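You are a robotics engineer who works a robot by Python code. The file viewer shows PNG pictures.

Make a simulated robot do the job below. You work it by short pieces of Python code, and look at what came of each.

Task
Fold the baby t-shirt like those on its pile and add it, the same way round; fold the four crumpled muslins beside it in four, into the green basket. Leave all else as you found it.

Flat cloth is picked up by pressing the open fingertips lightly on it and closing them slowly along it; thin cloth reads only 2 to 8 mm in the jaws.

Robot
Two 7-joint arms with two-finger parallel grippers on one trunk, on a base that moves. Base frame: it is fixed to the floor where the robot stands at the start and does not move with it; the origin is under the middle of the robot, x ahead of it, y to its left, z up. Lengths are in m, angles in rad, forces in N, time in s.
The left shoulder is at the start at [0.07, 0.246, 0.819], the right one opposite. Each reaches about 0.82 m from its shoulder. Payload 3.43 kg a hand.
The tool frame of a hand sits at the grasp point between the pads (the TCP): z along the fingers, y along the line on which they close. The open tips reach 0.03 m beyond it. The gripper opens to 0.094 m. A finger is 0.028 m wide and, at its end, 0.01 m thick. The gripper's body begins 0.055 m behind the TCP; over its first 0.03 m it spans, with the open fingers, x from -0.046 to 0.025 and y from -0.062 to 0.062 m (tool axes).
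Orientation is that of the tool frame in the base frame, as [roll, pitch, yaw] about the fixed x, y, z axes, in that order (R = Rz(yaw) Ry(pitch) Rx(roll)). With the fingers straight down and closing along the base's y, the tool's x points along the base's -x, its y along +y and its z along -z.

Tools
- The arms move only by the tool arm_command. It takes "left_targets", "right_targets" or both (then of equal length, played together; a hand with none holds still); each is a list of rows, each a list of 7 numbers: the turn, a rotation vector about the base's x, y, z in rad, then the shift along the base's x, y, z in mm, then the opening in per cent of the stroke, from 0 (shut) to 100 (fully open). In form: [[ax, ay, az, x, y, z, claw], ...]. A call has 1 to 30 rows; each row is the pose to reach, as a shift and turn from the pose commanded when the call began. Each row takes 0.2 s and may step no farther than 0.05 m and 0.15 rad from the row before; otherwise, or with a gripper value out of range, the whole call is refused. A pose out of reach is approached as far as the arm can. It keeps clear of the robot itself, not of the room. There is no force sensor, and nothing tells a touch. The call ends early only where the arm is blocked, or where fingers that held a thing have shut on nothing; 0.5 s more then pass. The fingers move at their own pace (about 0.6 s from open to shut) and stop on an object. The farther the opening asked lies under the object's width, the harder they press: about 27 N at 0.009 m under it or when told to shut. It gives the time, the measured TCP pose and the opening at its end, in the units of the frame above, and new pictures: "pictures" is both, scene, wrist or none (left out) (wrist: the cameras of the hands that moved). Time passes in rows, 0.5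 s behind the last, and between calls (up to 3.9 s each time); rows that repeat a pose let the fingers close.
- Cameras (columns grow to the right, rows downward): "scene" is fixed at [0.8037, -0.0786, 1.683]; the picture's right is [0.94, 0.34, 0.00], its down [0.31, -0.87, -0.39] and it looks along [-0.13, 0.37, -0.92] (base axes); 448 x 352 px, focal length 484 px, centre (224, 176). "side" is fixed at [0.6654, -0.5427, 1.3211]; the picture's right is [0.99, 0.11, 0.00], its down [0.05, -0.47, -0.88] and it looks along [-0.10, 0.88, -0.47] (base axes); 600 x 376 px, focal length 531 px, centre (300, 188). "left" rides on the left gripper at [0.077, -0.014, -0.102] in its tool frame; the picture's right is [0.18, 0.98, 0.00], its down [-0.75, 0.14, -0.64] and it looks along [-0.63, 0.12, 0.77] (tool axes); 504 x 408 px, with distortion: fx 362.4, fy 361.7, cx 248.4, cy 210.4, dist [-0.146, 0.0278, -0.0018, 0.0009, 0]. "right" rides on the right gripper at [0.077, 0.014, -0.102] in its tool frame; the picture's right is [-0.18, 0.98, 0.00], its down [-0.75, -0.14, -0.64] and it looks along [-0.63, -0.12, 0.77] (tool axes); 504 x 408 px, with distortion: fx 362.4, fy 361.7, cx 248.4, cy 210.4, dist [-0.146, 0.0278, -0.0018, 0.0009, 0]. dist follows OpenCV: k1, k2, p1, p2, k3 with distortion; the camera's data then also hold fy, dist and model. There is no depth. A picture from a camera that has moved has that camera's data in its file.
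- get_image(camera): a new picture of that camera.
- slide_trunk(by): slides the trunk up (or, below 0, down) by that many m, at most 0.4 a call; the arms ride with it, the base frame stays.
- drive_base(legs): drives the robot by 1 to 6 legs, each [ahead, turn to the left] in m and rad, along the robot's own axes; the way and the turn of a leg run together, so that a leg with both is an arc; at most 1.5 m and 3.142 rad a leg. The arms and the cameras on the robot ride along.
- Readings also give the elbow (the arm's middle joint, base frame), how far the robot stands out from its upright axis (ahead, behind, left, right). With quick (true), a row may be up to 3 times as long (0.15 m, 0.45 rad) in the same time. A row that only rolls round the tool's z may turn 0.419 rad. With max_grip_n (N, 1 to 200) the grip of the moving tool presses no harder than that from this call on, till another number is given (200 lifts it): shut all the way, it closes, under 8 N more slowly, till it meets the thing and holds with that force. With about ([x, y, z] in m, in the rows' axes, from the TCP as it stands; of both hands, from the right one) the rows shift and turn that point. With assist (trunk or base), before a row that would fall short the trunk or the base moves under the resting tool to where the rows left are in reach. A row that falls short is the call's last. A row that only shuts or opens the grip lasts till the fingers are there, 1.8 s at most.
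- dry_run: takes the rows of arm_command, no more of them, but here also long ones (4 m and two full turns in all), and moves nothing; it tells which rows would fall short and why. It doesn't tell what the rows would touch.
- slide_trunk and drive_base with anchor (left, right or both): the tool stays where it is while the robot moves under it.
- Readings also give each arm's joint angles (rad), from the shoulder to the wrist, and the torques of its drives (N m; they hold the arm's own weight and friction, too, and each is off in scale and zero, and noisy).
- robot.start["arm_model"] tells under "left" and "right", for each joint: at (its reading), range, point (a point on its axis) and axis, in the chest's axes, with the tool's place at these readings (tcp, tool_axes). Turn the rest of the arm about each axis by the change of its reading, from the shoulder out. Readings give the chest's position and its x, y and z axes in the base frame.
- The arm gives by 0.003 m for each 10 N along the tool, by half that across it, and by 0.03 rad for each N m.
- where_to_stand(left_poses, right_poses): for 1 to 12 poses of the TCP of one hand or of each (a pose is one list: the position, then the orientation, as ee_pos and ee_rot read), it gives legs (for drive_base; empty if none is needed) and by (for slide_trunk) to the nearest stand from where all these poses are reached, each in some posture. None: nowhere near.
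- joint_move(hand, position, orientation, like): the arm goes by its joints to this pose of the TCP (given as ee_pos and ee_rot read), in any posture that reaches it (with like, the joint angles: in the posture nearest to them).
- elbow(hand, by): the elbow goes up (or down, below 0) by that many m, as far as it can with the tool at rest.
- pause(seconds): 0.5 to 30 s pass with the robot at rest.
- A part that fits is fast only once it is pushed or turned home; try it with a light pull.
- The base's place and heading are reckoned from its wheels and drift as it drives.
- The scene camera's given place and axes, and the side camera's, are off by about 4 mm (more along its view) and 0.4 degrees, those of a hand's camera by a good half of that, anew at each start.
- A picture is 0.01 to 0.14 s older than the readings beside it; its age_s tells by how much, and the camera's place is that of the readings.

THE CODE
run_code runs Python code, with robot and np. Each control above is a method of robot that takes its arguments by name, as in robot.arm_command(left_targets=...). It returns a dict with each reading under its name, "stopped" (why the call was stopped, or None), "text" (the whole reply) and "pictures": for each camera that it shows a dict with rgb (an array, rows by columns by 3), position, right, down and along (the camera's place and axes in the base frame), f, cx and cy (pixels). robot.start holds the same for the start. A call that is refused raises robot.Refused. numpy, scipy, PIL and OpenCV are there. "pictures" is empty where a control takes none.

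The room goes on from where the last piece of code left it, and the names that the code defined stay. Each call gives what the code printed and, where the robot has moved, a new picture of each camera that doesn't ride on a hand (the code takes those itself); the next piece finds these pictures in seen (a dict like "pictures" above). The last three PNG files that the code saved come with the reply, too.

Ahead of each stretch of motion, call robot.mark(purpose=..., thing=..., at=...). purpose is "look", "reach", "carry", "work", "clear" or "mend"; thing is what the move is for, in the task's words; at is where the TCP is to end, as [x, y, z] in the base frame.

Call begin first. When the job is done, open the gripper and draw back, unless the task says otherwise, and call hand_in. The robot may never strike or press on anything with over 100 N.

Request:
begin()

```text
The code runs in /workdir/runs/start0.
time_s: 0.0
left_ee_pos: [0.456, 0.3385, 0.9692]
left_ee_rot: [3.14, 0.0, 3.14]
left_grip_width: 0.0941
left_joint angles: [2.848, -0.314, -0.688, 1.365, 1.168, -2.136, 0.175]
left_joint torques: [8.79, -0.24, -3.27, -10.42, 0.06, -0.15, 0.06]
left_elbow: [0.173, 0.175, 1.082]
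right_ee_pos: [0.3476, -0.0834, 0.9958]
right_ee_rot: [3.138, -0.002, -3.138]
right_grip_width: 0.0941
right_joint angles: [2.646, 0.49, 1.377, 1.553, 0.328, -2.445, 2.08]
right_joint torques: [10.17, 1.69, 5.01, -4.93, -0.14, 0.07, -0.07]
right_elbow: [0.203, -0.357, 1.053]
trunk travel left (down, up): [-0.399, 0.441]
robot x, y, heading: [0.0026, 0.0, 0.001]
stands out: [0.5, 0.27, 0.4, 0.43]
chest position: [0.0001, -0.0, 0.8194]
chest axes: [[1.0, 0.0, -0.0001], [0.0, 1.0, 0.0], [0.0001, 0.0, 1.0]]
at 0 s; pictures: scene, side
```

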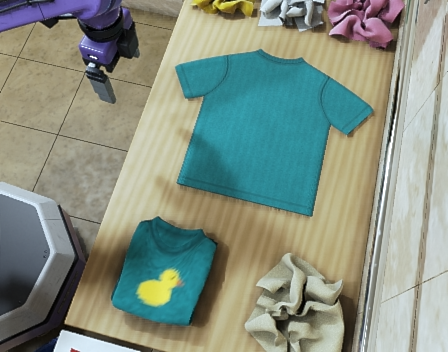

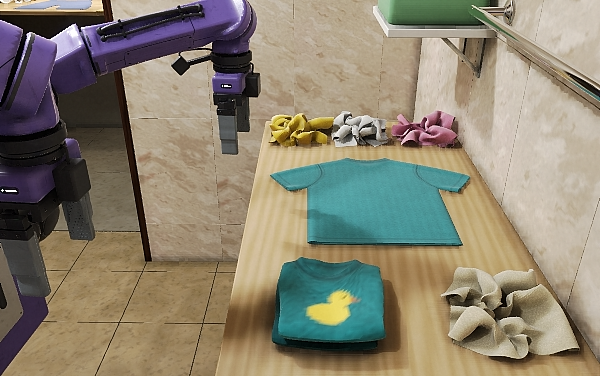

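```python
import numpy as np, cv2
from PIL import Image
print(robot.start.keys())
print(robot.start['arm_model'])
P={}
for c in ['scene','side','left','right']:
    r=robot.get_image(camera=c)
    p=r['pictures'][c]; P[c]=p
    print(c,{k:v for k,v in p.items() if k!='rgb'})
def save(name,rgb,s=2):
    im=Image.fromarray(np.asarray(rgb).astype(np.uint8)); im=im.resize((int(im.width*s),int(im.height*s)),Image.LANCZOS); im.save(name)
save('scene.png',P['scene']['rgb'],3)
save('side.png',P['side']['rgb'],2.5)
save('lr.png',np.hstack([P['left']['rgb'],P['right']['rgb']]),1.5)
```

```text
dict_keys(['stopped', 'text', 'time_s', 'left_ee_pos', 'left_ee_rot', 'left_grip_width', 'left_joint angles', 'left_joint torques', 'left_elbow', 'right_ee_pos', 'right_ee_rot', 'right_grip_width', 'right_joint angles', 'right_joint torques', 'right_elbow', 'trunk travel left (down, up)', 'robot x, y, heading', 'stands out', 'chest position', 'chest axes', 'pictures', 'arm_model'])
{'left': {'at': [2.8482, -0.31468, -0.68731, 1.3645, 1.1671, -2.13593, 0.17418], 'range': [[-1.15192, 2.96706], [-0.40143, 2.56563], [-2.56563, 2.56563], [0.03491, 2.51327], [-2.86234, 2.86234], [-2.86234, 2.86234], [-3.00197, 3.00197]], 'point': [[0.0699, 0.1771, 0.0001], [0.0699, 0.2463, 0.0001], [0.0938, 0.2194, 0.0791], [0.1732, 0.1745, 0.2626], [0.2658, 0.2183, 0.3055], [0.456, 0.3382, 0.34], [0.456, 0.3383, 0.285]], 'axis': [[0.0, -1.0, 0.0], [-0.9573, 0.0, 0.2892], [-0.275, 0.3095, -0.9103], [-0.5382, 0.735, 0.4125], [-0.8361, -0.5271, -0.1517], [-0.1508, -0.8533, 0.4991], [0.0004, -0.0013, 1.0]], 'slides': [False, False, False, False, False, False, False], 'tcp': [0.4559, 0.3384, 0.15], 'tool_axes': [[-1.0, 0.0012, 0.0004], [0.0012, 1.0, 0.0013], [-0.0004, 0.0013, -1.0]]}, 'right': {'at': [2.6454, 0.48956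, 1.37776, 1.55387, 0.32847, -2.44486, 2.07973], 'range': [[-1.15192, 2.96706], [-0.40143, 2.56563], [-2.56563, 2.56563], [0.03491, 2.51327], [-2.86234, 2.86234], [-2.86234, 2.86234], [-3.00197, 3.00197]], 'point': [[0.0699, -0.1771, 0.0001], [0.0699, -0.2463, 0.0001], [0.1064, -0.2871, 0.0675], [0.2031, -0.3568, 0.2341], [0.2577, -0.2793, 0.2921], [0.3476, -0.0842, 0.3666], [0.3475, -0.084, 0.3116]], 'axis': [[0.0, -1.0, 0.0], [0.8794, 0.0, -0.476], [0.4201, -0.4703, 0.7761], [-0.8202, 0.1692, 0.5465], [0.3954, 0.858, 0.3277], [0.7545, 0.4259, -0.4993], [-0.0009, 0.0037, -1.0]], 'slides': [False, False, False, False, False, False, False], 'tcp': [0.3474, -0.0835, 0.1766], 'tool_axes': [[-1.0, -0.0029, 0.0009], [-0.0029, 1.0, 0.0037], [-0.0009, 0.0037, -1.0]]}}
scene {'position': array([ 0.8037, -0.0786,  1.683 ]), 'right': array([0.9412, 0.3378, 0.    ]), 'down': array([ 0.3114, -0.8675, -0.3879]), 'along': array([-0.131 ,  0.3651, -0.9217]), 'f': 483.6, 'cx': 224.0, 'cy': 176.0, 'age_s': 0.076}
side {'position': array([ 0.6654, -0.5427,  1.3211]), 'right': array([0.9941, 0.1081, 0.    ]), 'down': array([ 0.0511, -0.4702, -0.8811]), 'along': array([-0.0953,  0.8759, -0.4729]), 'f': 530.9, 'cx': 300.0, 'cy': 188.0, 'age_s': 0.086}
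left {'position': array([0.3794, 0.3246, 1.0716]), 'right': array([-0.1836,  0.983 ,  0.0021]), 'down': array([0.7545, 0.1395, 0.6413]), 'along': array([ 0.6301,  0.1193, -0.7673]), 'f': 362.4, 'cx': 248.4, 'cy': 210.4, 'fy': 361.7, 'dist': array([-0.146 ,  0.0278, -0.0018,  0.0009,  0.    ]), 'model': 'radial', 'age_s': 0.093}
right {'position': array([ 0.271 , -0.0707,  1.0983]), 'right': array([0.1805, 0.9835, 0.004 ]), 'down': array([ 0.7553, -0.1412,  0.6399]), 'along': array([ 0.63  , -0.1125, -0.7683]), 'f': 362.4, 'cx': 248.4, 'cy': 210.4, 'fy': 361.7, 'dist': array([-0.146 ,  0.0278, -0.0018,  0.0009,  0.    ]), 'model': 'radial', 'age_s': 0.086}
at 0 s; pictures: scene.png, side.png, lr.png
```

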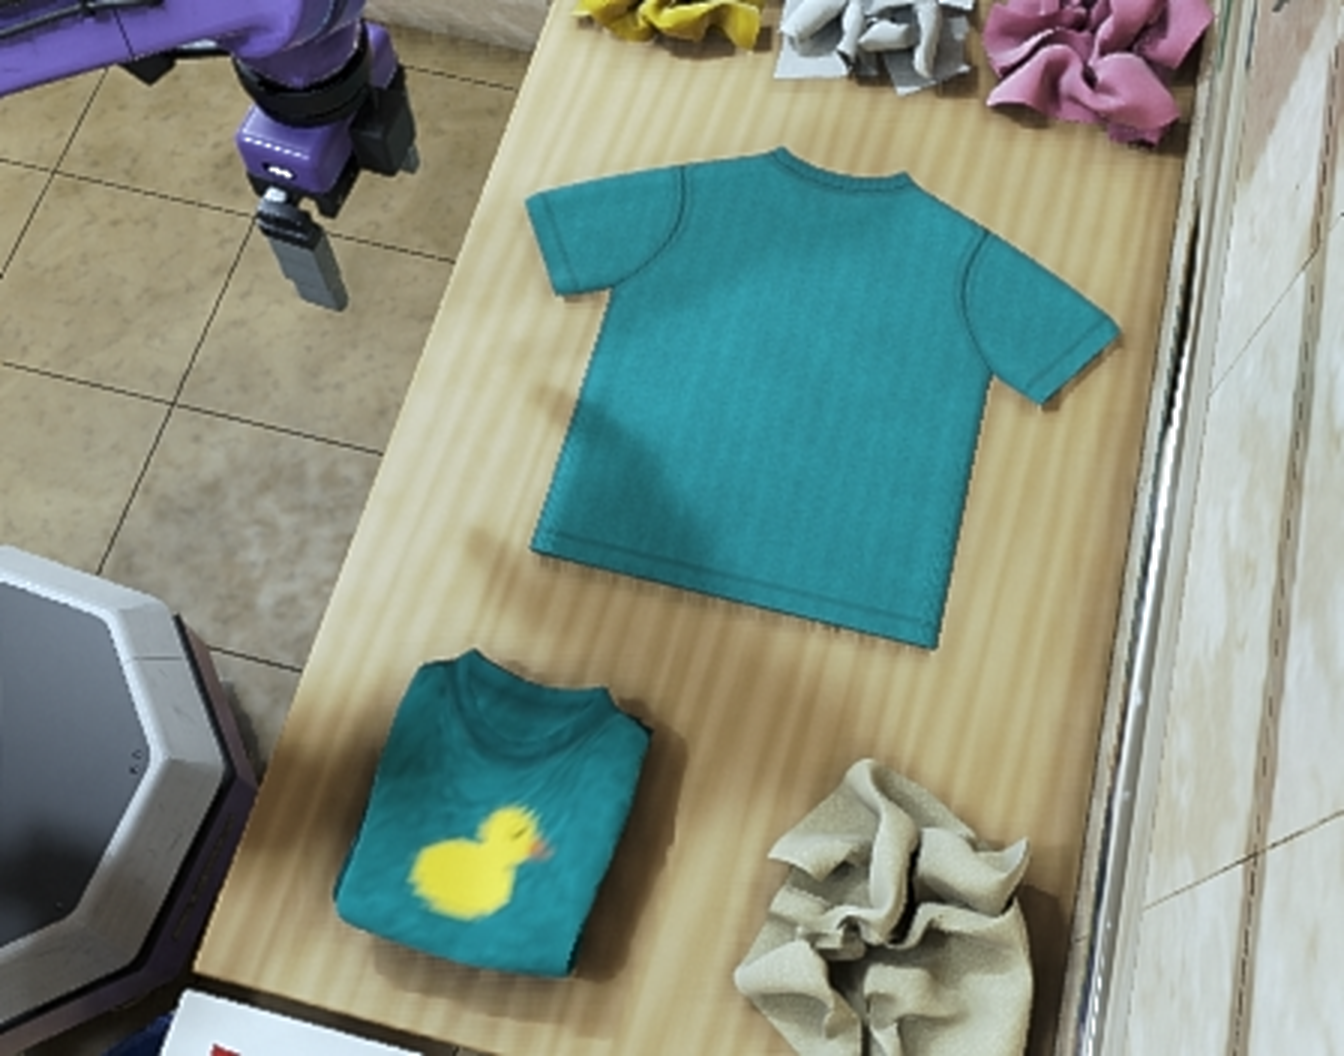

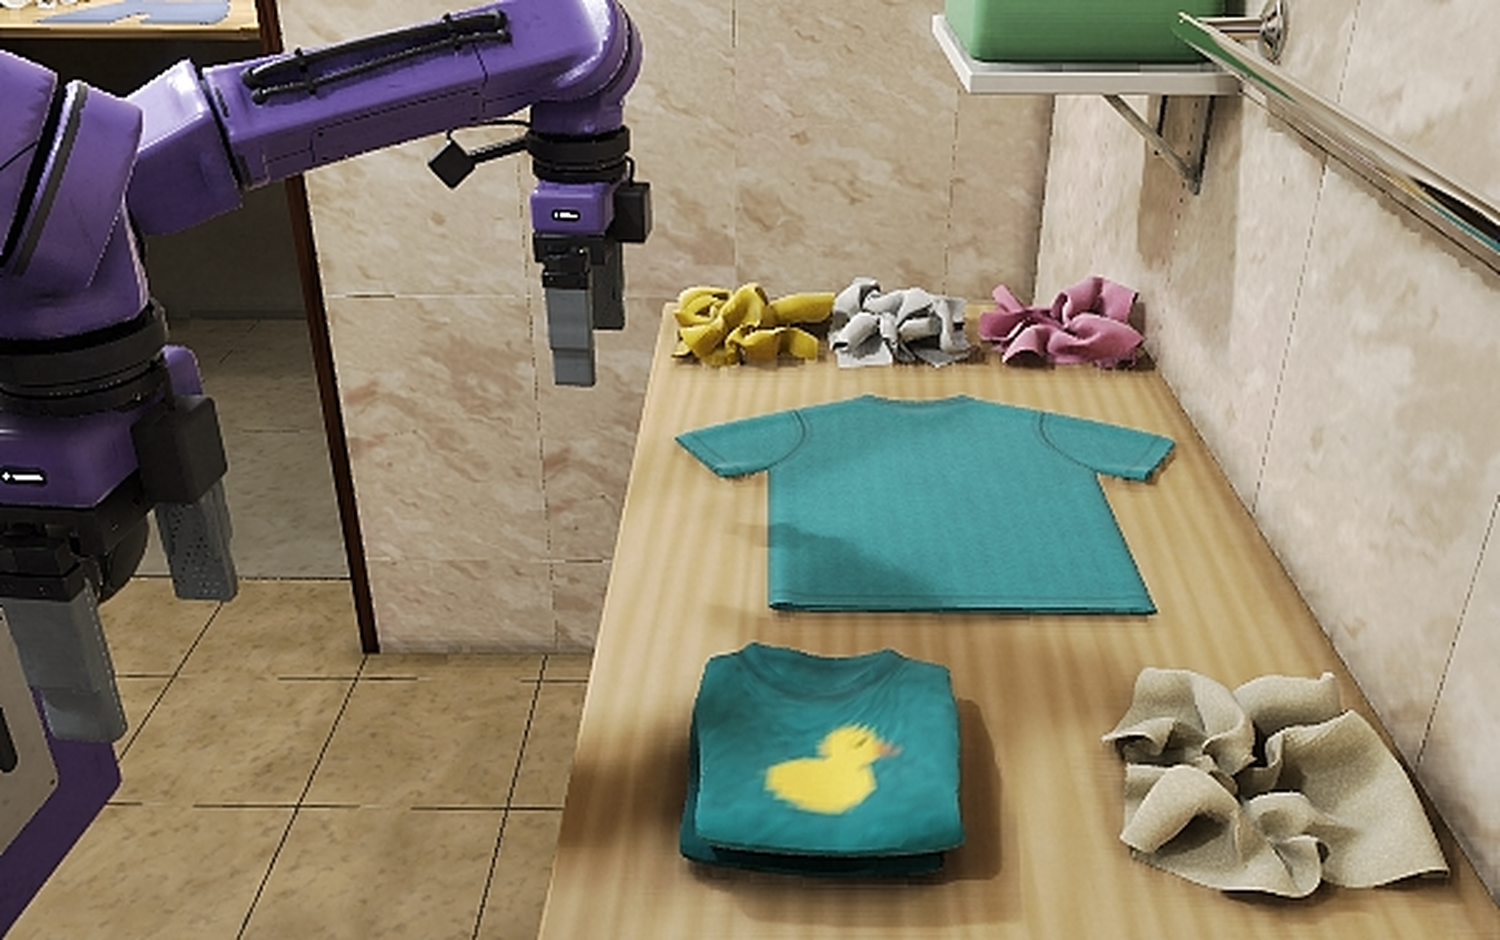

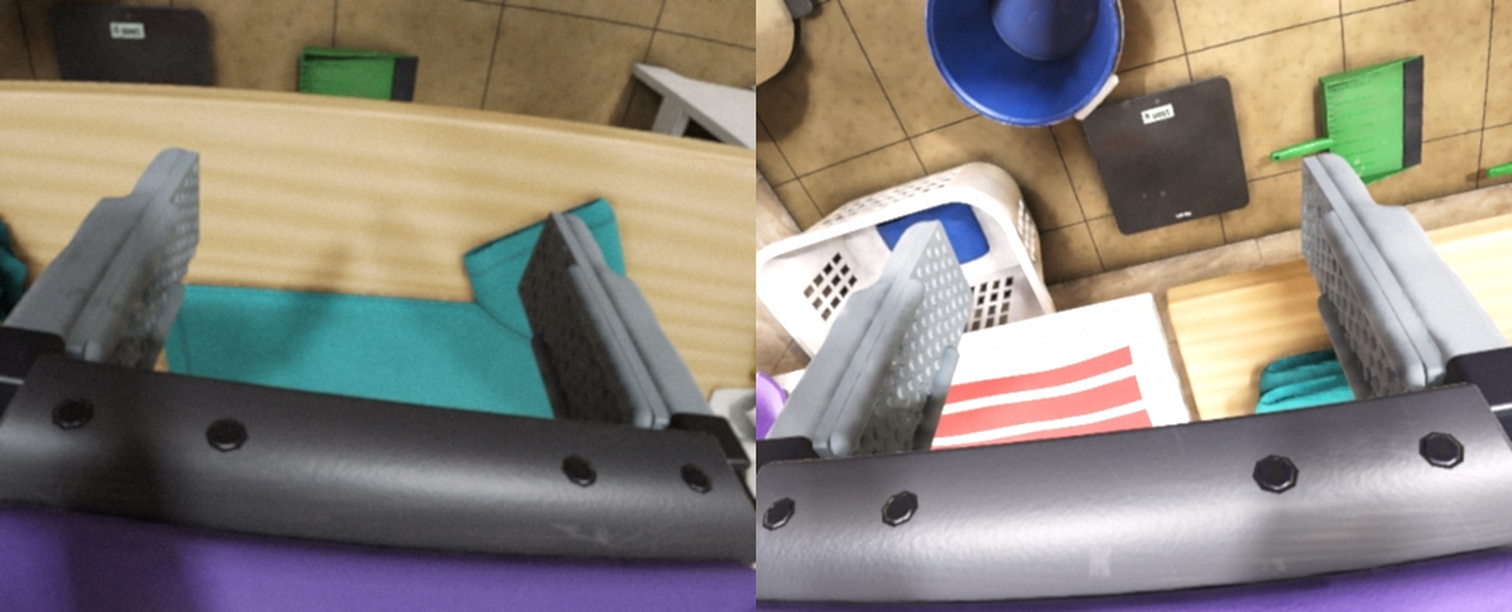

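```python
def ray(p,u,v):
    if 'dist' in p:
        K=np.array([[p['f'],0,p['cx']],[0,p['fy'],p['cy']],[0,0,1]])
        x,y=cv2.undistortPoints(np.array([[[u,v]]],float),K,np.array(p['dist'])).ravel()
    else:
        x=(u-p['cx'])/p['f']; y=(v-p['cy'])/p['f']
    d=np.array(p['along'])+x*np.array(p['right'])+y*np.array(p['down'])
    return np.array(p['position']),d/np.linalg.norm(d)
def onz(p,u,v,z):
    o,d=ray(p,u,v); return o+d*(z-o[2])/d[2]
def tri(*obs):
    A=np.zeros((3,3));b=np.zeros(3);R=[]
    for p,u,v in obs:
        o,d=ray(p,u,v);M=np.eye(3)-np.outer(d,d);A+=M;b+=M@o;R.append((o,M))
    X=np.linalg.solve(A,b)
    return X,[round(float(np.linalg.norm(M@(X-o))),4) for o,M in R]
def proj(p,X):
    X=np.asarray(X,float)-np.array(p['position'])
    z=X@np.array(p['along']);x=X@np.array(p['right'])/z;y=X@np.array(p['down'])/z
    if 'dist' in p:
        k1,k2,p1,p2,k3=p['dist'];r2=x*x+y*y;f=1+k1*r2+k2*r2*r2
        x,y=x*f+2*p1*x*y+p2*(r2+2*x*x),y*f+p1*(r2+2*y*y)+2*p2*x*y
        bad=(z<=0)|(r2>1.5)
        return np.where(bad,-99,p['cx']+p['f']*x),np.where(bad,-99,p['cy']+p['fy']*y)
    return p['cx']+p['f']*x,p['cy']+p['f']*y
S,D=P['scene'],P['side']
def c3(u): return (u+0.5)/3-0.5
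def c25(u): return (u+0.5)/2.5-0.5
pts={'hemL':((531,549),(769,609)),'hemR':((936,649),(1157,613)),'slvL_top':((527,199),(676,438)),'slvL_bot':((559,295),(720,477)),'pitL':((611,288),(768,470)),
'slvR_top':((1119,329),(1174,440)),'slvR_bot':((1042,404),(1146,480)),'pitR':((991,376),(1098,473)),'neckL':((782,148),(866,395)),'neckR':((906,172),(966,396)),
'pile_nL':((473,649),(753,643)),'pile_nR':((606,687),(891,649)),'beak':((548,851),(900,750)),'pile_bR':((571,975),(963,846)),'pile_bL':((336,905),(696,838)),'pileshR':((651,729),(948,668)),'pileshL':((421,665),(708,659))}
for k,(a,b) in pts.items():
    X,e=tri((S,c3(a[0]),c3(a[1])),(D,c25(b[0]),c25(b[1])));print(k,X.round(4),e)
```

```text
hemL [0.5944 0.2276 0.796 ] [0.0001, 0.0001]
hemR [0.8641 0.2511 0.7965] [0.0004, 0.0004]
slvL_top [0.4878 0.4841 0.7955] [0.0001, 0.0001]
slvL_bot [0.5376 0.4163 0.7952] [0.0023, 0.0023]
pitL [0.5734 0.4334 0.7958] [0.0004, 0.0004]
slvR_top [0.9207 0.5212 0.7985] [0.0006, 0.0006]
slvR_bot [0.885  0.4452 0.7981] [0.0, 0.0]
pitR [0.8469 0.4548 0.7974] [0.0005, 0.0005]
neckL [0.6504 0.59   0.7964] [0.0003, 0.0003]
neckR [0.7434 0.6017 0.7947] [0.0004, 0.0004]
pile_nL [0.5925 0.1429 0.827 ] [0.0003, 0.0003]
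pile_nR [0.679  0.1482 0.8256] [0.0003, 0.0003]
beak [0.6844 0.0421 0.8337] [0.0012, 0.0012]
pile_bR [ 0.7196 -0.0168  0.8216] [0.0002, 0.0002]
pile_bL [ 0.579  -0.0268  0.8228] [0.0015, 0.0015]
pileshR [0.7142 0.1328 0.8251] [0.0005, 0.0005]
pileshL [0.5665 0.1225 0.8275] [0.0003, 0.0003]
at 0 s; pictures: none, as the robot has not moved
```

```python
from PIL import ImageDraw
def ortho(p,z=0.793,xr=(0.40,1.05),yr=(-0.2,0.95),res=0.001,grid=0.05,marks=None):
    # picture: right = +x, up = +y
    xs=np.arange(xr[0],xr[1],res);ys=np.arange(yr[1],yr[0],-res)
    X,Y=np.meshgrid(xs,ys);W=np.stack([X,Y,np.full_like(X,z)],-1)
    u,v=proj(p,W)
    im=cv2.remap(np.asarray(p['rgb']).astype(np.uint8),u.astype(np.float32),v.astype(np.float32),cv2.INTER_CUBIC)
    if grid is None: return im
    I=Image.fromarray(im);d=ImageDraw.Draw(I,'RGBA')
    for x in np.arange(np.ceil(xr[0]/grid-1e-6)*grid,xr[1],grid):
        c=(x-xr[0])/res;d.line([(c,0),(c,I.height)],fill=(0,0,0,60));d.text((c+2,2),'%.2f'%x,fill=(255,0,0,255))
    for y in np.arange(np.ceil(yr[0]/grid-1e-6)*grid,yr[1],grid):
        r=(yr[1]-y)/res;d.line([(0,r),(I.width,r)],fill=(0,0,0,60));d.text((2,r+1),'%.2f'%y,fill=(255,0,0,255))
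    for m in (marks or []):
        c=(m[0]-xr[0])/res;r=(yr[1]-m[1])/res;d.ellipse([c-4,r-4,c+4,r+4],outline=(255,0,0,255),width=2)
    return np.array(I)
save('o.png',np.hstack([ortho(S),ortho(D)]),1.2)
save('pile.png',np.hstack([cv2.resize(S['rgb'][200:340,95:235],None,fx=5,fy=5,interpolation=cv2.INTER_CUBIC),cv2.resize(D['rgb'][230:370,260:400],None,fx=5,fy=5,interpolation=cv2.INTER_CUBIC)]),1)
save('basket.png',D['rgb'][0:160,250:600],4)
```

```text
at 0 s; pictures: o.png, pile.png, basket.png
```

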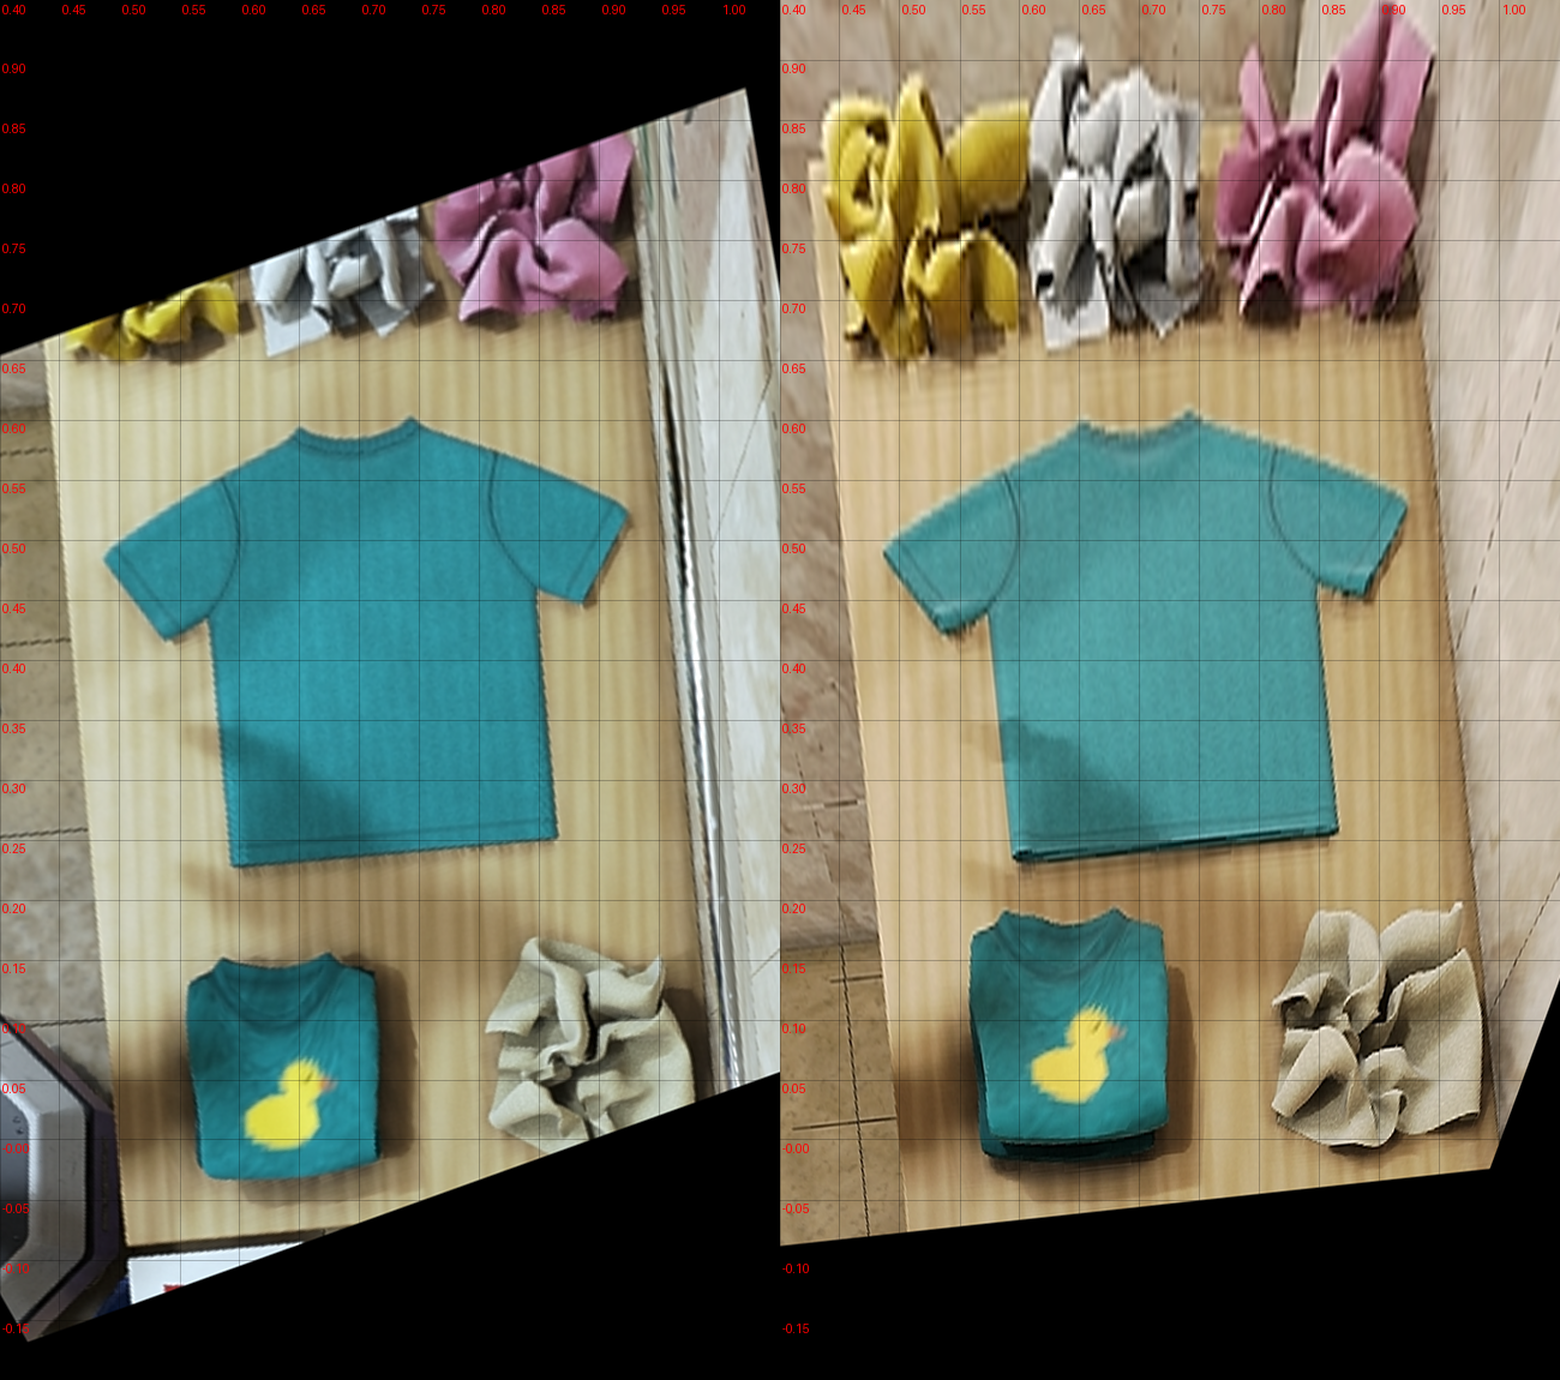

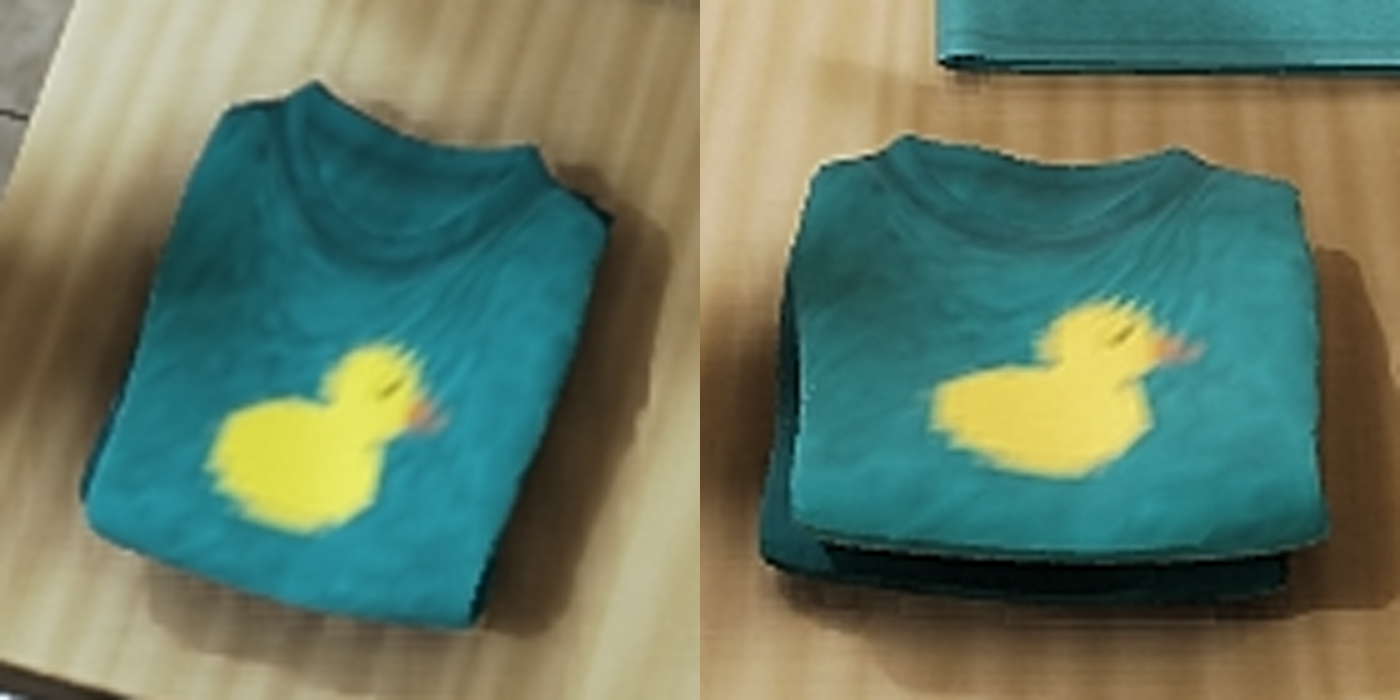

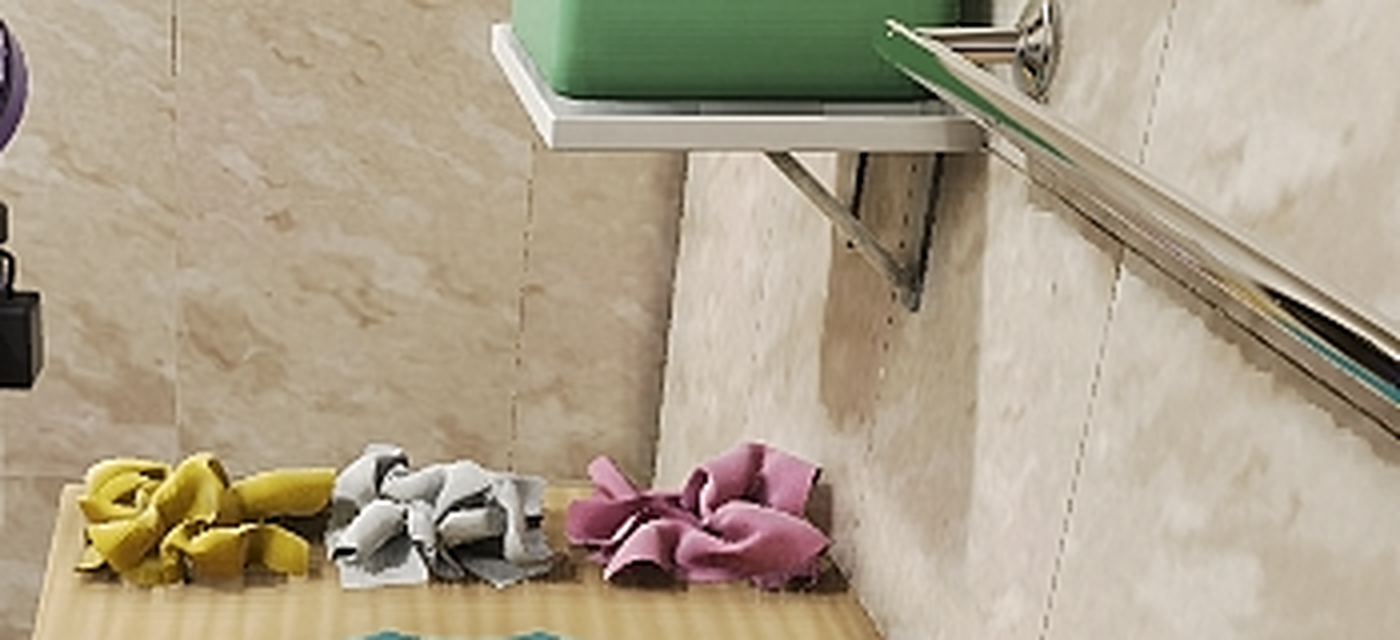

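```python
zt=0.791
# table front edge
fe=[onz(S,c3(u),c3(v),zt) for u,v in [(551,2),(455,262),(383,455),(300,680),(197,972)]]+[onz(D,c25(u),c25(v),zt) for u,v in [(666,303),(624,520),(575,750),(539,938)]]
print(np.round(fe,3))
be=[onz(D,c25(u),c25(v),zt) for u,v in [(1160,375),(1255,512),(1332,635),(1498,905)]]+[onz(S,c3(u),c3(v),zt) for u,v in [(1183,180),(1137,530),(1075,920)]]
print(np.round(be,3))
fe=np.array(fe);be=np.array(be)
print(np.polyfit(fe[:,1],fe[:,0],1),np.polyfit(be[:4,1],be[:4,0],1))
print('near end',onz(S,c3(197),c3(972),zt),onz(S,c3(545),c3(1055),zt))
th=0.087
ex=np.array([np.cos(th),np.sin(th),0]);ey=np.array([-np.sin(th),np.cos(th),0]);ez=np.array([0,0,1.])
RT=np.stack([ex,ey,ez],1)
def toT(X): return np.asarray(X)@RT
def toB(X): return np.asarray(X)@RT.T
print('front',toT(fe).round(3)[:,:2],'back',toT(be).round(3)[:,:2])
for k,(a,b) in pts.items():
    X,e=tri((S,c3(a[0]),c3(a[1])),(D,c25(b[0]),c25(b[1])));print(k,toT(X).round(4))
def onx(p,u,v,xT):
    o,d=ray(p,u,v);o=toT(o);d=toT(d);return o+d*(xT-o[0])/d[0]
def ony(p,u,v,yT):
    o,d=ray(p,u,v);o=toT(o);d=toT(d);return o+d*(yT-o[1])/d[1]
def c4(u,v): return 250+(u+.5)/4-.5,(v+.5)/4-.5
xw=toT(be)[:4,0].mean();print('wall',xw)
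print('shelf wall near bottom',onx(D,*c4(986,148),xw),'top',onx(D,*c4(986,117),xw))
print('rail rose',onx(D,*c4(1040,45),xw))
print('bracket bottom',onx(D,*c4(915,305),xw),onx(D,*c4(850,245),xw))
print('wall corner',onx(D,*c4(658,470),xw),onx(D,*c4(685,160),xw))
Rr=P['right'];Ll=P['left']
def c15(u): return (u+.5)/1.5-.5
for n,(u,v) in dict(scale1=(1225,77),scale2=(1085,115),dust1=(1422,56),dust2=(1320,77),bucket=(1020,125),basket=(985,163),floor_top=(1134,0),grn=(1490,172)).items():
    print(n,onz(Rr,c15(u-756),c15(v),0.0).round(3),onz(Rr,c15(u-756),c15(v),0.25).round(3))
for n,(u,v) in dict(scale1=(205,10),dust=(415,58),stool=(638,66),stool2=(755,95)).items():
    print(n,onz(Ll,c15(u),c15(v),0.0).round(3),onz(Ll,c15(u),c15(v),0.25).round(3))
print('far wall floor',onz(D,c25(375),c25(652),0),onz(D,c25(610),c25(652),0))
for z in (0.1,0.2,0.3): print('base',onz(S,c3(250),c3(790),z),onz(S,c3(185),c3(610),z),onz(S,c3(165),c3(600),z))
```

```text
[[ 0.434  0.666  0.791]
 [ 0.458  0.419  0.791]
 [ 0.472  0.259  0.791]
 [ 0.488  0.096  0.791]
 [ 0.508 -0.088  0.791]
 [ 0.423  0.819  0.791]
 [ 0.468  0.347  0.791]
 [ 0.491  0.071  0.791]
 [ 0.506 -0.073  0.791]]
[[0.934 0.679 0.791]
 [0.966 0.413 0.791]
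 [0.981 0.245 0.791]
 [1.    0.003 0.791]
 [0.938 0.667 0.791]
 [0.968 0.379 0.791]
 [0.989 0.117 0.791]]
[-0.09394366  0.49832596] [-0.09762664  1.0031619 ]
near end [ 0.50807981 -0.08770785  0.791     ] [ 0.71877803 -0.06115418  0.791     ]
front [[ 0.491  0.626]
 [ 0.492  0.377]
 [ 0.493  0.217]
 [ 0.494  0.053]
 [ 0.499 -0.132]
 [ 0.493  0.779]
 [ 0.496  0.305]
 [ 0.496  0.028]
 [ 0.497 -0.117]] back [[ 0.99   0.595]
 [ 0.999  0.328]
 [ 0.999  0.159]
 [ 0.997 -0.084]
 [ 0.993  0.583]
 [ 0.998  0.293]
 [ 0.996  0.03 ]]
hemL [0.6119 0.1751 0.796 ]
hemR [0.8826 0.175  0.7965]
slvL_top [0.528  0.4399 0.7955]
slvL_bot [0.5717 0.368  0.7952]
pitL [0.6089 0.3819 0.7958]
slvR_top [0.9625 0.4392 0.7985]
slvR_bot [0.9203 0.3666 0.7981]
pitR [0.8832 0.3795 0.7974]
neckL [0.6992 0.5312 0.7964]
neckR [0.7929 0.5348 0.7947]
pile_nL [0.6027 0.0909 0.827 ]
pile_nR [0.6893 0.0886 0.8256]
beak [ 0.6855 -0.0176  0.8337]
pile_bR [ 0.7154 -0.0792  0.8216]
pile_bL [ 0.5744 -0.077   0.8228]
pileshR [0.723  0.0702 0.8251]
pileshL [0.575  0.0728 0.8275]
wall 0.9958949009029928
shelf wall near bottom [0.9958949 0.5209284 1.0786746] top [0.9958949  0.52895324 1.09264447]
rail rose [0.9958949  0.46996703 1.13850794]
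bracket bottom [0.9958949  0.59402944 0.9748863 ] [0.9958949  0.74069122 0.97056159]
wall corner [0.9958949  1.25338531 0.62752082] [0.9958949  1.28020142 0.90277481]
scale1 [0.603 0.065 0.   ] [0.528 0.034 0.25 ]
scale2 [ 0.63  -0.223  0.   ] [ 0.548 -0.189  0.25 ]
dust1 [0.616 0.464 0.   ] [0.538 0.342 0.25 ]
dust2 [0.632 0.255 0.   ] [0.55  0.181 0.25 ]
bucket [ 0.624 -0.36   0.   ] [ 0.544 -0.294  0.25 ]
basket [ 0.69 -0.46  0.  ] [ 0.595 -0.371  0.25 ]
floor_top [ 0.432 -0.087  0.   ] [ 0.396 -0.083  0.25 ]
grn [0.901 0.663 0.   ] [0.758 0.496 0.25 ]
scale1 [0.601 0.057 0.   ] [0.549 0.119 0.25 ]
dust [0.622 0.453 0.   ] [0.566 0.423 0.25 ]
stool [0.542 0.883 0.   ] [0.504 0.752 0.25 ]
stool2 [0.531 1.159 0.   ] [0.495 0.965 0.25 ]
far wall floor [-0.15804028  1.19676626  0.        ] [0.23393849 1.23939064 0.        ]
base [0.24585163 0.09789751 0.1       ] [0.08179966 0.26211442 0.1       ] [0.05430137 0.26530873 0.1       ]
base [0.28109158 0.08674795 0.2       ] [0.12740297 0.24059109 0.2       ] [0.10164178 0.2435836  0.2       ]
base [0.31633153 0.07559839 0.3       ] [0.17300628 0.21906775 0.3       ] [0.14898219 0.22185848 0.3       ]
at 0 s; pictures: none, as the robot has not moved
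```

```python
th=0.091
ex=np.array([np.cos(th),np.sin(th),0]);ey=np.array([-np.sin(th),np.cos(th),0])
RT=np.stack([ex,ey,ez],1)
xw=toT(be)[:4,0].mean();print(xw,toT(fe)[:,0].round(3))
ys=onx(D,*c4(986,148),xw)[1]
print('shelf near',ys,ony(D,*c4(553,148),ys),ony(D,*c4(553,120),ys))
zs=ony(D,*c4(553,120),ys)[2]
print('far corner',toT(onz(D,*c4(493,25),zs)))
print('basket base',toT(onz(D,*c4(560,97),zs)),toT(onz(D,*c4(950,97),zs)),toT(onz(D,*c4(513,30),zs)))
# rail
yr_=onx(D,*c4(1040,45),xw);print('rose',yr_, 'rail end',ony(D,*c4(900,42),yr_[1]))
print('rail in scene',[toT(onz(S,c3(u),c3(v),yr_[2])).round(3) for u,v in [(1240,10),(1180,400),(1100,1000)]])
print('rail in side',[toT(onz(D,c25(u),c25(v),yr_[2])).round(3) for u,v in [(1200,35),(1350,140),(1495,243)]])
save('floor.png',np.hstack([ortho(P['right'],0,(-0.3,1.1),(-1.2,1.4),0.003,0.1),ortho(P['left'],0,(-0.3,1.1),(-1.2,1.4),0.003,0.1),ortho(D,0,(-0.3,1.1),(-1.2,1.4),0.003,0.1)]),1)
print(proj(D,np.array([0.28,0.087,0.2])),proj(D,np.array([0.15,0,0.7])),proj(D,np.array([0.2,0,0.7])))
```

```text
0.9968845475290102 [0.493 0.494 0.494 0.495 0.498 0.496 0.497 0.496 0.497]
shelf near 0.5137842083361507 [0.77512751 0.51378421 1.0785213 ] [0.77402613 0.51378421 1.09263286]
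far corner [0.77283544 0.79894255 1.09263286]
basket base [0.78532855 0.57273682 1.09263286] [0.99454308 0.57635994 1.09263286] [0.78340076 0.78087097 1.09263286]
rose [0.99688455 0.46353126 1.13892697] rail end [0.92991093 0.46353126 1.14011225]
rail in scene [array([0.931, 0.4  , 1.139]), array([0.928, 0.181, 1.139]), array([ 0.93 , -0.068,  1.139])]
rail in side [array([0.931, 0.433, 1.139]), array([0.925, 0.123, 1.139]), array([ 0.921, -0.051,  1.139])]
(np.float64(150.45120784813255), np.float64(506.99175040956646)) (np.float64(5.61029008732163), np.float64(360.4296215763653)) (np.float64(36.32697284068166), np.float64(363.10729361253607))
at 0 s; pictures: floor.png
```

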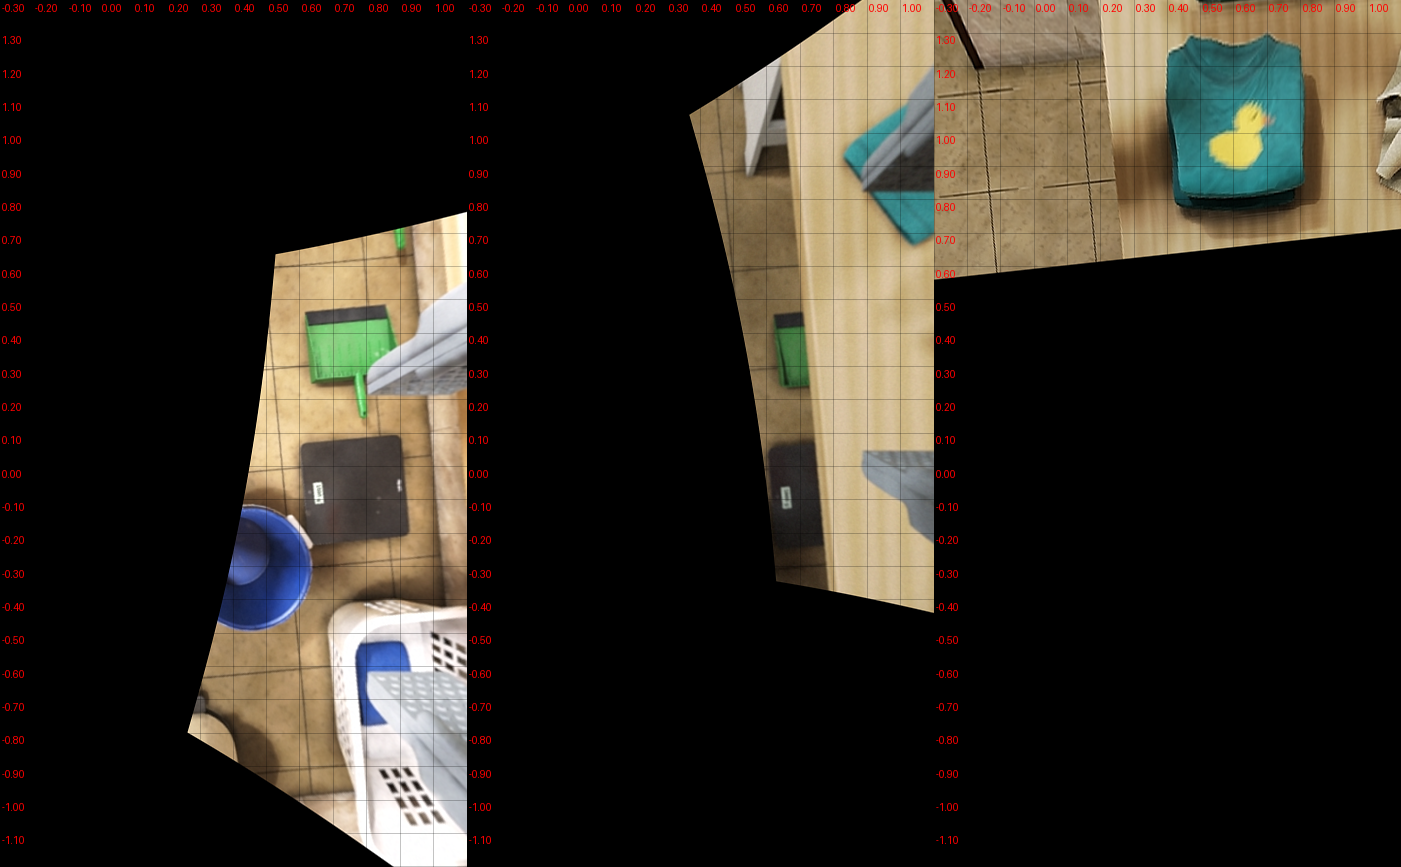

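```python
from scipy.spatial.transform import Rotation as Rot
from scipy.optimize import least_squares
AM=robot.start['arm_model']
def rodr(a,t):
    K=np.array([[0,-a[2],a[1]],[a[2],0,-a[0]],[-a[1],a[0],0]]);return np.eye(3)+np.sin(t)*K+(1-np.cos(t))*K@K
MOD={}
for h in AM:
    m=AM[h];ax=np.array(m['axis'],float);ax/=np.linalg.norm(ax,axis=1)[:,None]
    MOD[h]=dict(at=np.array(m['at']),rng=np.array(m['range']),pt=np.array(m['point']),ax=ax,tcp=np.array(m['tcp']),R=Rot.from_matrix(np.array(m['tool_axes']).T).as_matrix())
def fk(h,q,allp=False):
    m=MOD[h];R=np.eye(3);t=np.zeros(3);ps=[];axs=[]
    for i in range(7):
        ps.append(R@m['pt'][i]+t);axs.append(R@m['ax'][i])
        Ri=rodr(m['ax'][i],q[i]-m['at'][i]);ti=m['pt'][i]-Ri@m['pt'][i]
        t=R@ti+t;R=R@Ri
    if allp: return R@m['tcp']+t,R@m['R'],np.array(ps),np.array(axs)
    return R@m['tcp']+t,R@m['R']
def ik(h,p,R,q0,it=80):
    m=MOD[h];q=np.array(q0,float);lo,hi=m['rng'][:,0]+0.03,m['rng'][:,1]-0.03
    for k in range(it):
        pp,RR,ps,axs=fk(h,q,True)
        e=np.r_[p-pp,0.3*Rot.from_matrix(R@RR.T).as_rotvec()]
        if np.linalg.norm(e)<2e-4: break
        J=np.vstack([np.cross(axs,pp-ps).T,0.3*axs.T])
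        dq=J.T@np.linalg.solve(J@J.T+1e-4*np.eye(6),e)
        blk=((q<=lo+1e-6)&(dq<0))|((q>=hi-1e-6)&(dq>0))
        if blk.any():
            J[:,blk]=0;dq=J.T@np.linalg.solve(J@J.T+1e-4*np.eye(6),e)
        s=np.abs(dq).max();dq*=min(1,0.25/s) if s>0 else 1
        q=np.clip(q+dq,lo,hi)
    return q,np.linalg.norm(e)
RD=np.diag([-1.,1,-1])
def Rz(a): return rodr(ez,a)
def Ry(a): return rodr(np.array([0,1.,0]),a)
def Rx(a): return rodr(np.array([1.,0,0]),a)
# orientation in table frame: yaw about z, then lean (fingers point toward +x by lx, toward +y by ly)
def ori(yaw=0,lx=0,ly=0):
    v=np.array([-ly,lx,0.]);v=np.array([ly,-lx,0.])
    return Rot.from_rotvec(v).as_matrix()@Rz(yaw)@RD
print(ori(0,0.3,0)[:,2],ori(0,0,0.3)[:,2])
q0={h:np.array(robot.start[h+'_joint angles']) for h in AM}
for bx in (0.20,0.25):
  for cz in (0.82,0.95,1.05):
    ch=np.array([bx,0.32,cz]);out=[]
    for h,p,R in [('left',(0.55,0.42,0.82),ori(-np.pi/2)),('left',(0.83,0.42,0.83),ori(-np.pi/2,-0.4)),('left',(0.94,0.42,0.82),ori(-np.pi/2)),('right',(0.61,0.2,0.82),ori(np.pi/2)),('right',(0.88,0.2,0.82),ori(np.pi/2)),('right',(0.85,0.0,0.83),ori(0)),('left',(0.85,0.65,0.83),ori(0,0.3)),('right',(0.55,0.2,0.82),ori(0))]:
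        q,e=ik(h,np.array(p)-ch,R,q0[h]);out.append((round(e,3),round(q[3],2)))
    print(bx,cz,[(float(a),float(b)) for a,b in out])
```

```text
[ 0.29552021  0.         -0.95533649] [ 0.          0.29552021 -0.95533649]
0.2 0.82 [(0.0, 2.08), (0.045, 0.25), (0.097, 0.06), (0.0, 1.91), (0.044, 0.12), (0.0, 0.53), (0.0, 1.1), (0.0, 2.11)]
0.2 0.95 [(0.0, 2.26), (0.036, 0.34), (0.067, 0.35), (0.0, 2.09), (0.0, 0.31), (0.0, 0.89), (0.0, 1.3), (0.0, 2.3)]
0.2 1.05 [(0.0, 2.27), (0.031, 0.13), (0.065, 0.07), (0.0, 2.1), (0.0, 0.38), (0.0, 0.92), (0.0, 1.31), (0.0, 2.31)]
0.25 0.82 [(0.0, 2.22), (0.006, 0.41), (0.046, 0.06), (0.0, 2.08), (0.0, 0.72), (0.0, 1.04), (0.0, 1.39), (0.0, 2.25)]
0.25 0.95 [(0.0, 2.42), (0.0, 0.73), (0.016, 0.06), (0.0, 2.26), (0.0, 0.99), (0.0, 1.26), (0.0, 1.57), (0.0, 2.45)]
0.25 1.05 [(0.0, 2.43), (0.0, 0.74), (0.014, 0.31), (0.0, 2.27), (0.0, 1.01), (0.0, 1.28), (0.0, 1.58), (0.0, 2.47)]
at 0 s; pictures: none, as the robot has not moved
```

```python
for n,(u,v),k in [('hemL',(187,285),'hemL'),('slvbot',(464,253),'slvL_bot'),('slvtop',(604,199),'slvL_top'),('pit',(476,303),'pitL')]:
    a,b=pts[k]
    X,e=tri((S,c3(a[0]),c3(a[1])),(D,c25(b[0]),c25(b[1])))
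    print(n,X.round(4),onz(Ll,c15(u),c15(v),X[2]).round(4))
P0=dict(P)
robot.mark(purpose='reach',thing='baby t-shirt',at=[0.555,0.72,1.13])
r=robot.slide_trunk(by=0.16);print(r['stopped'])
r=robot.drive_base(legs=[[0,1.35],[0.28,0],[0.10,-1.259]])
print(r['text'])
```

```text
hemL [0.5944 0.2276 0.796 ] [0.6021 0.2455 0.796 ]
slvbot [0.5376 0.4163 0.7952] [0.5473 0.4129 0.7952]
slvtop [0.4878 0.4841 0.7955] [0.4954 0.4826 0.7955]
pit [0.5734 0.4334 0.7958] [0.5829 0.4316 0.7958]
None
time_s: 11.8
left_ee_pos: [0.5822, 0.6911, 1.1291]
left_ee_rot: [3.14, -0.002, -3.094]
left_grip_width: 0.0941
left_joint angles: [2.892, -0.257, -0.595, 1.365, 1.066, -2.096, 0.211]
left_joint torques: [8.54, 0.1, -2.69, -10.9, 0.07, -0.19, 0.07]
left_elbow: [0.297, 0.527, 1.249]
right_ee_pos: [0.4941, 0.2643, 1.1556]
right_ee_rot: [3.138, -0.002, -3.091]
right_grip_width: 0.0941
right_joint angles: [2.646, 0.49, 1.377, 1.557, 0.326, -2.442, 2.079]
right_joint torques: [10.05, 1.21, 5.11, -4.81, -0.17, 0.13, -0.08]
right_elbow: [0.363, -0.016, 1.214]
trunk travel left (down, up): [-0.56, 0.28]
robot x, y, heading: [0.1428, 0.3323, 0.045]
stands out: [0.5, 0.27, 0.4, 0.43]
chest position: [0.1429, 0.3309, 0.9799]
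chest axes: [[0.9988, 0.0484, -0.0004], [-0.0484, 0.9988, 0.0], [0.0004, 0.0, 1.0]]
at 12 s; pictures: scene, side
```

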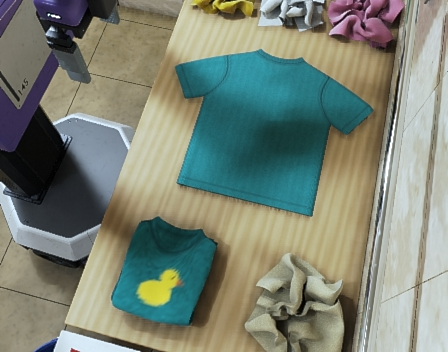

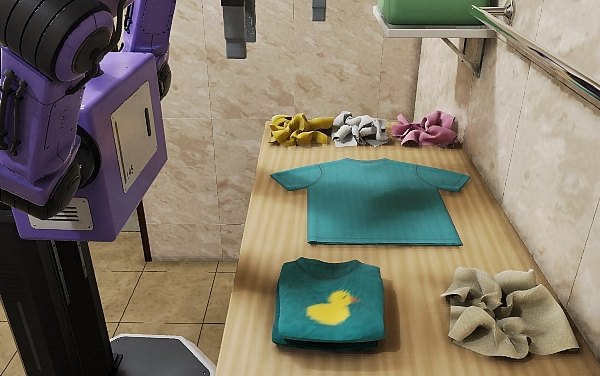

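```python
def snap(cams=('scene','side','left','right')):
    global S,D,Ll,Rr,last
    for c in cams:
        r=robot.get_image(camera=c);P[c]=r['pictures'][c]
    S,D,Ll,Rr=P['scene'],P['side'],P['left'],P['right']
    return r
r0=r
r=snap();print(r.keys())
save('scene.png',S['rgb'][:280,:240],4);save('side.png',D['rgb'][:280,:360],4);save('lr.png',np.hstack([Ll['rgb'],Rr['rgb']]),1.5)
```

```text
dict_keys(['stopped', 'text', 'taken', 'pictures'])
at 12 s; pictures: scene.png, side.png, lr.png
```

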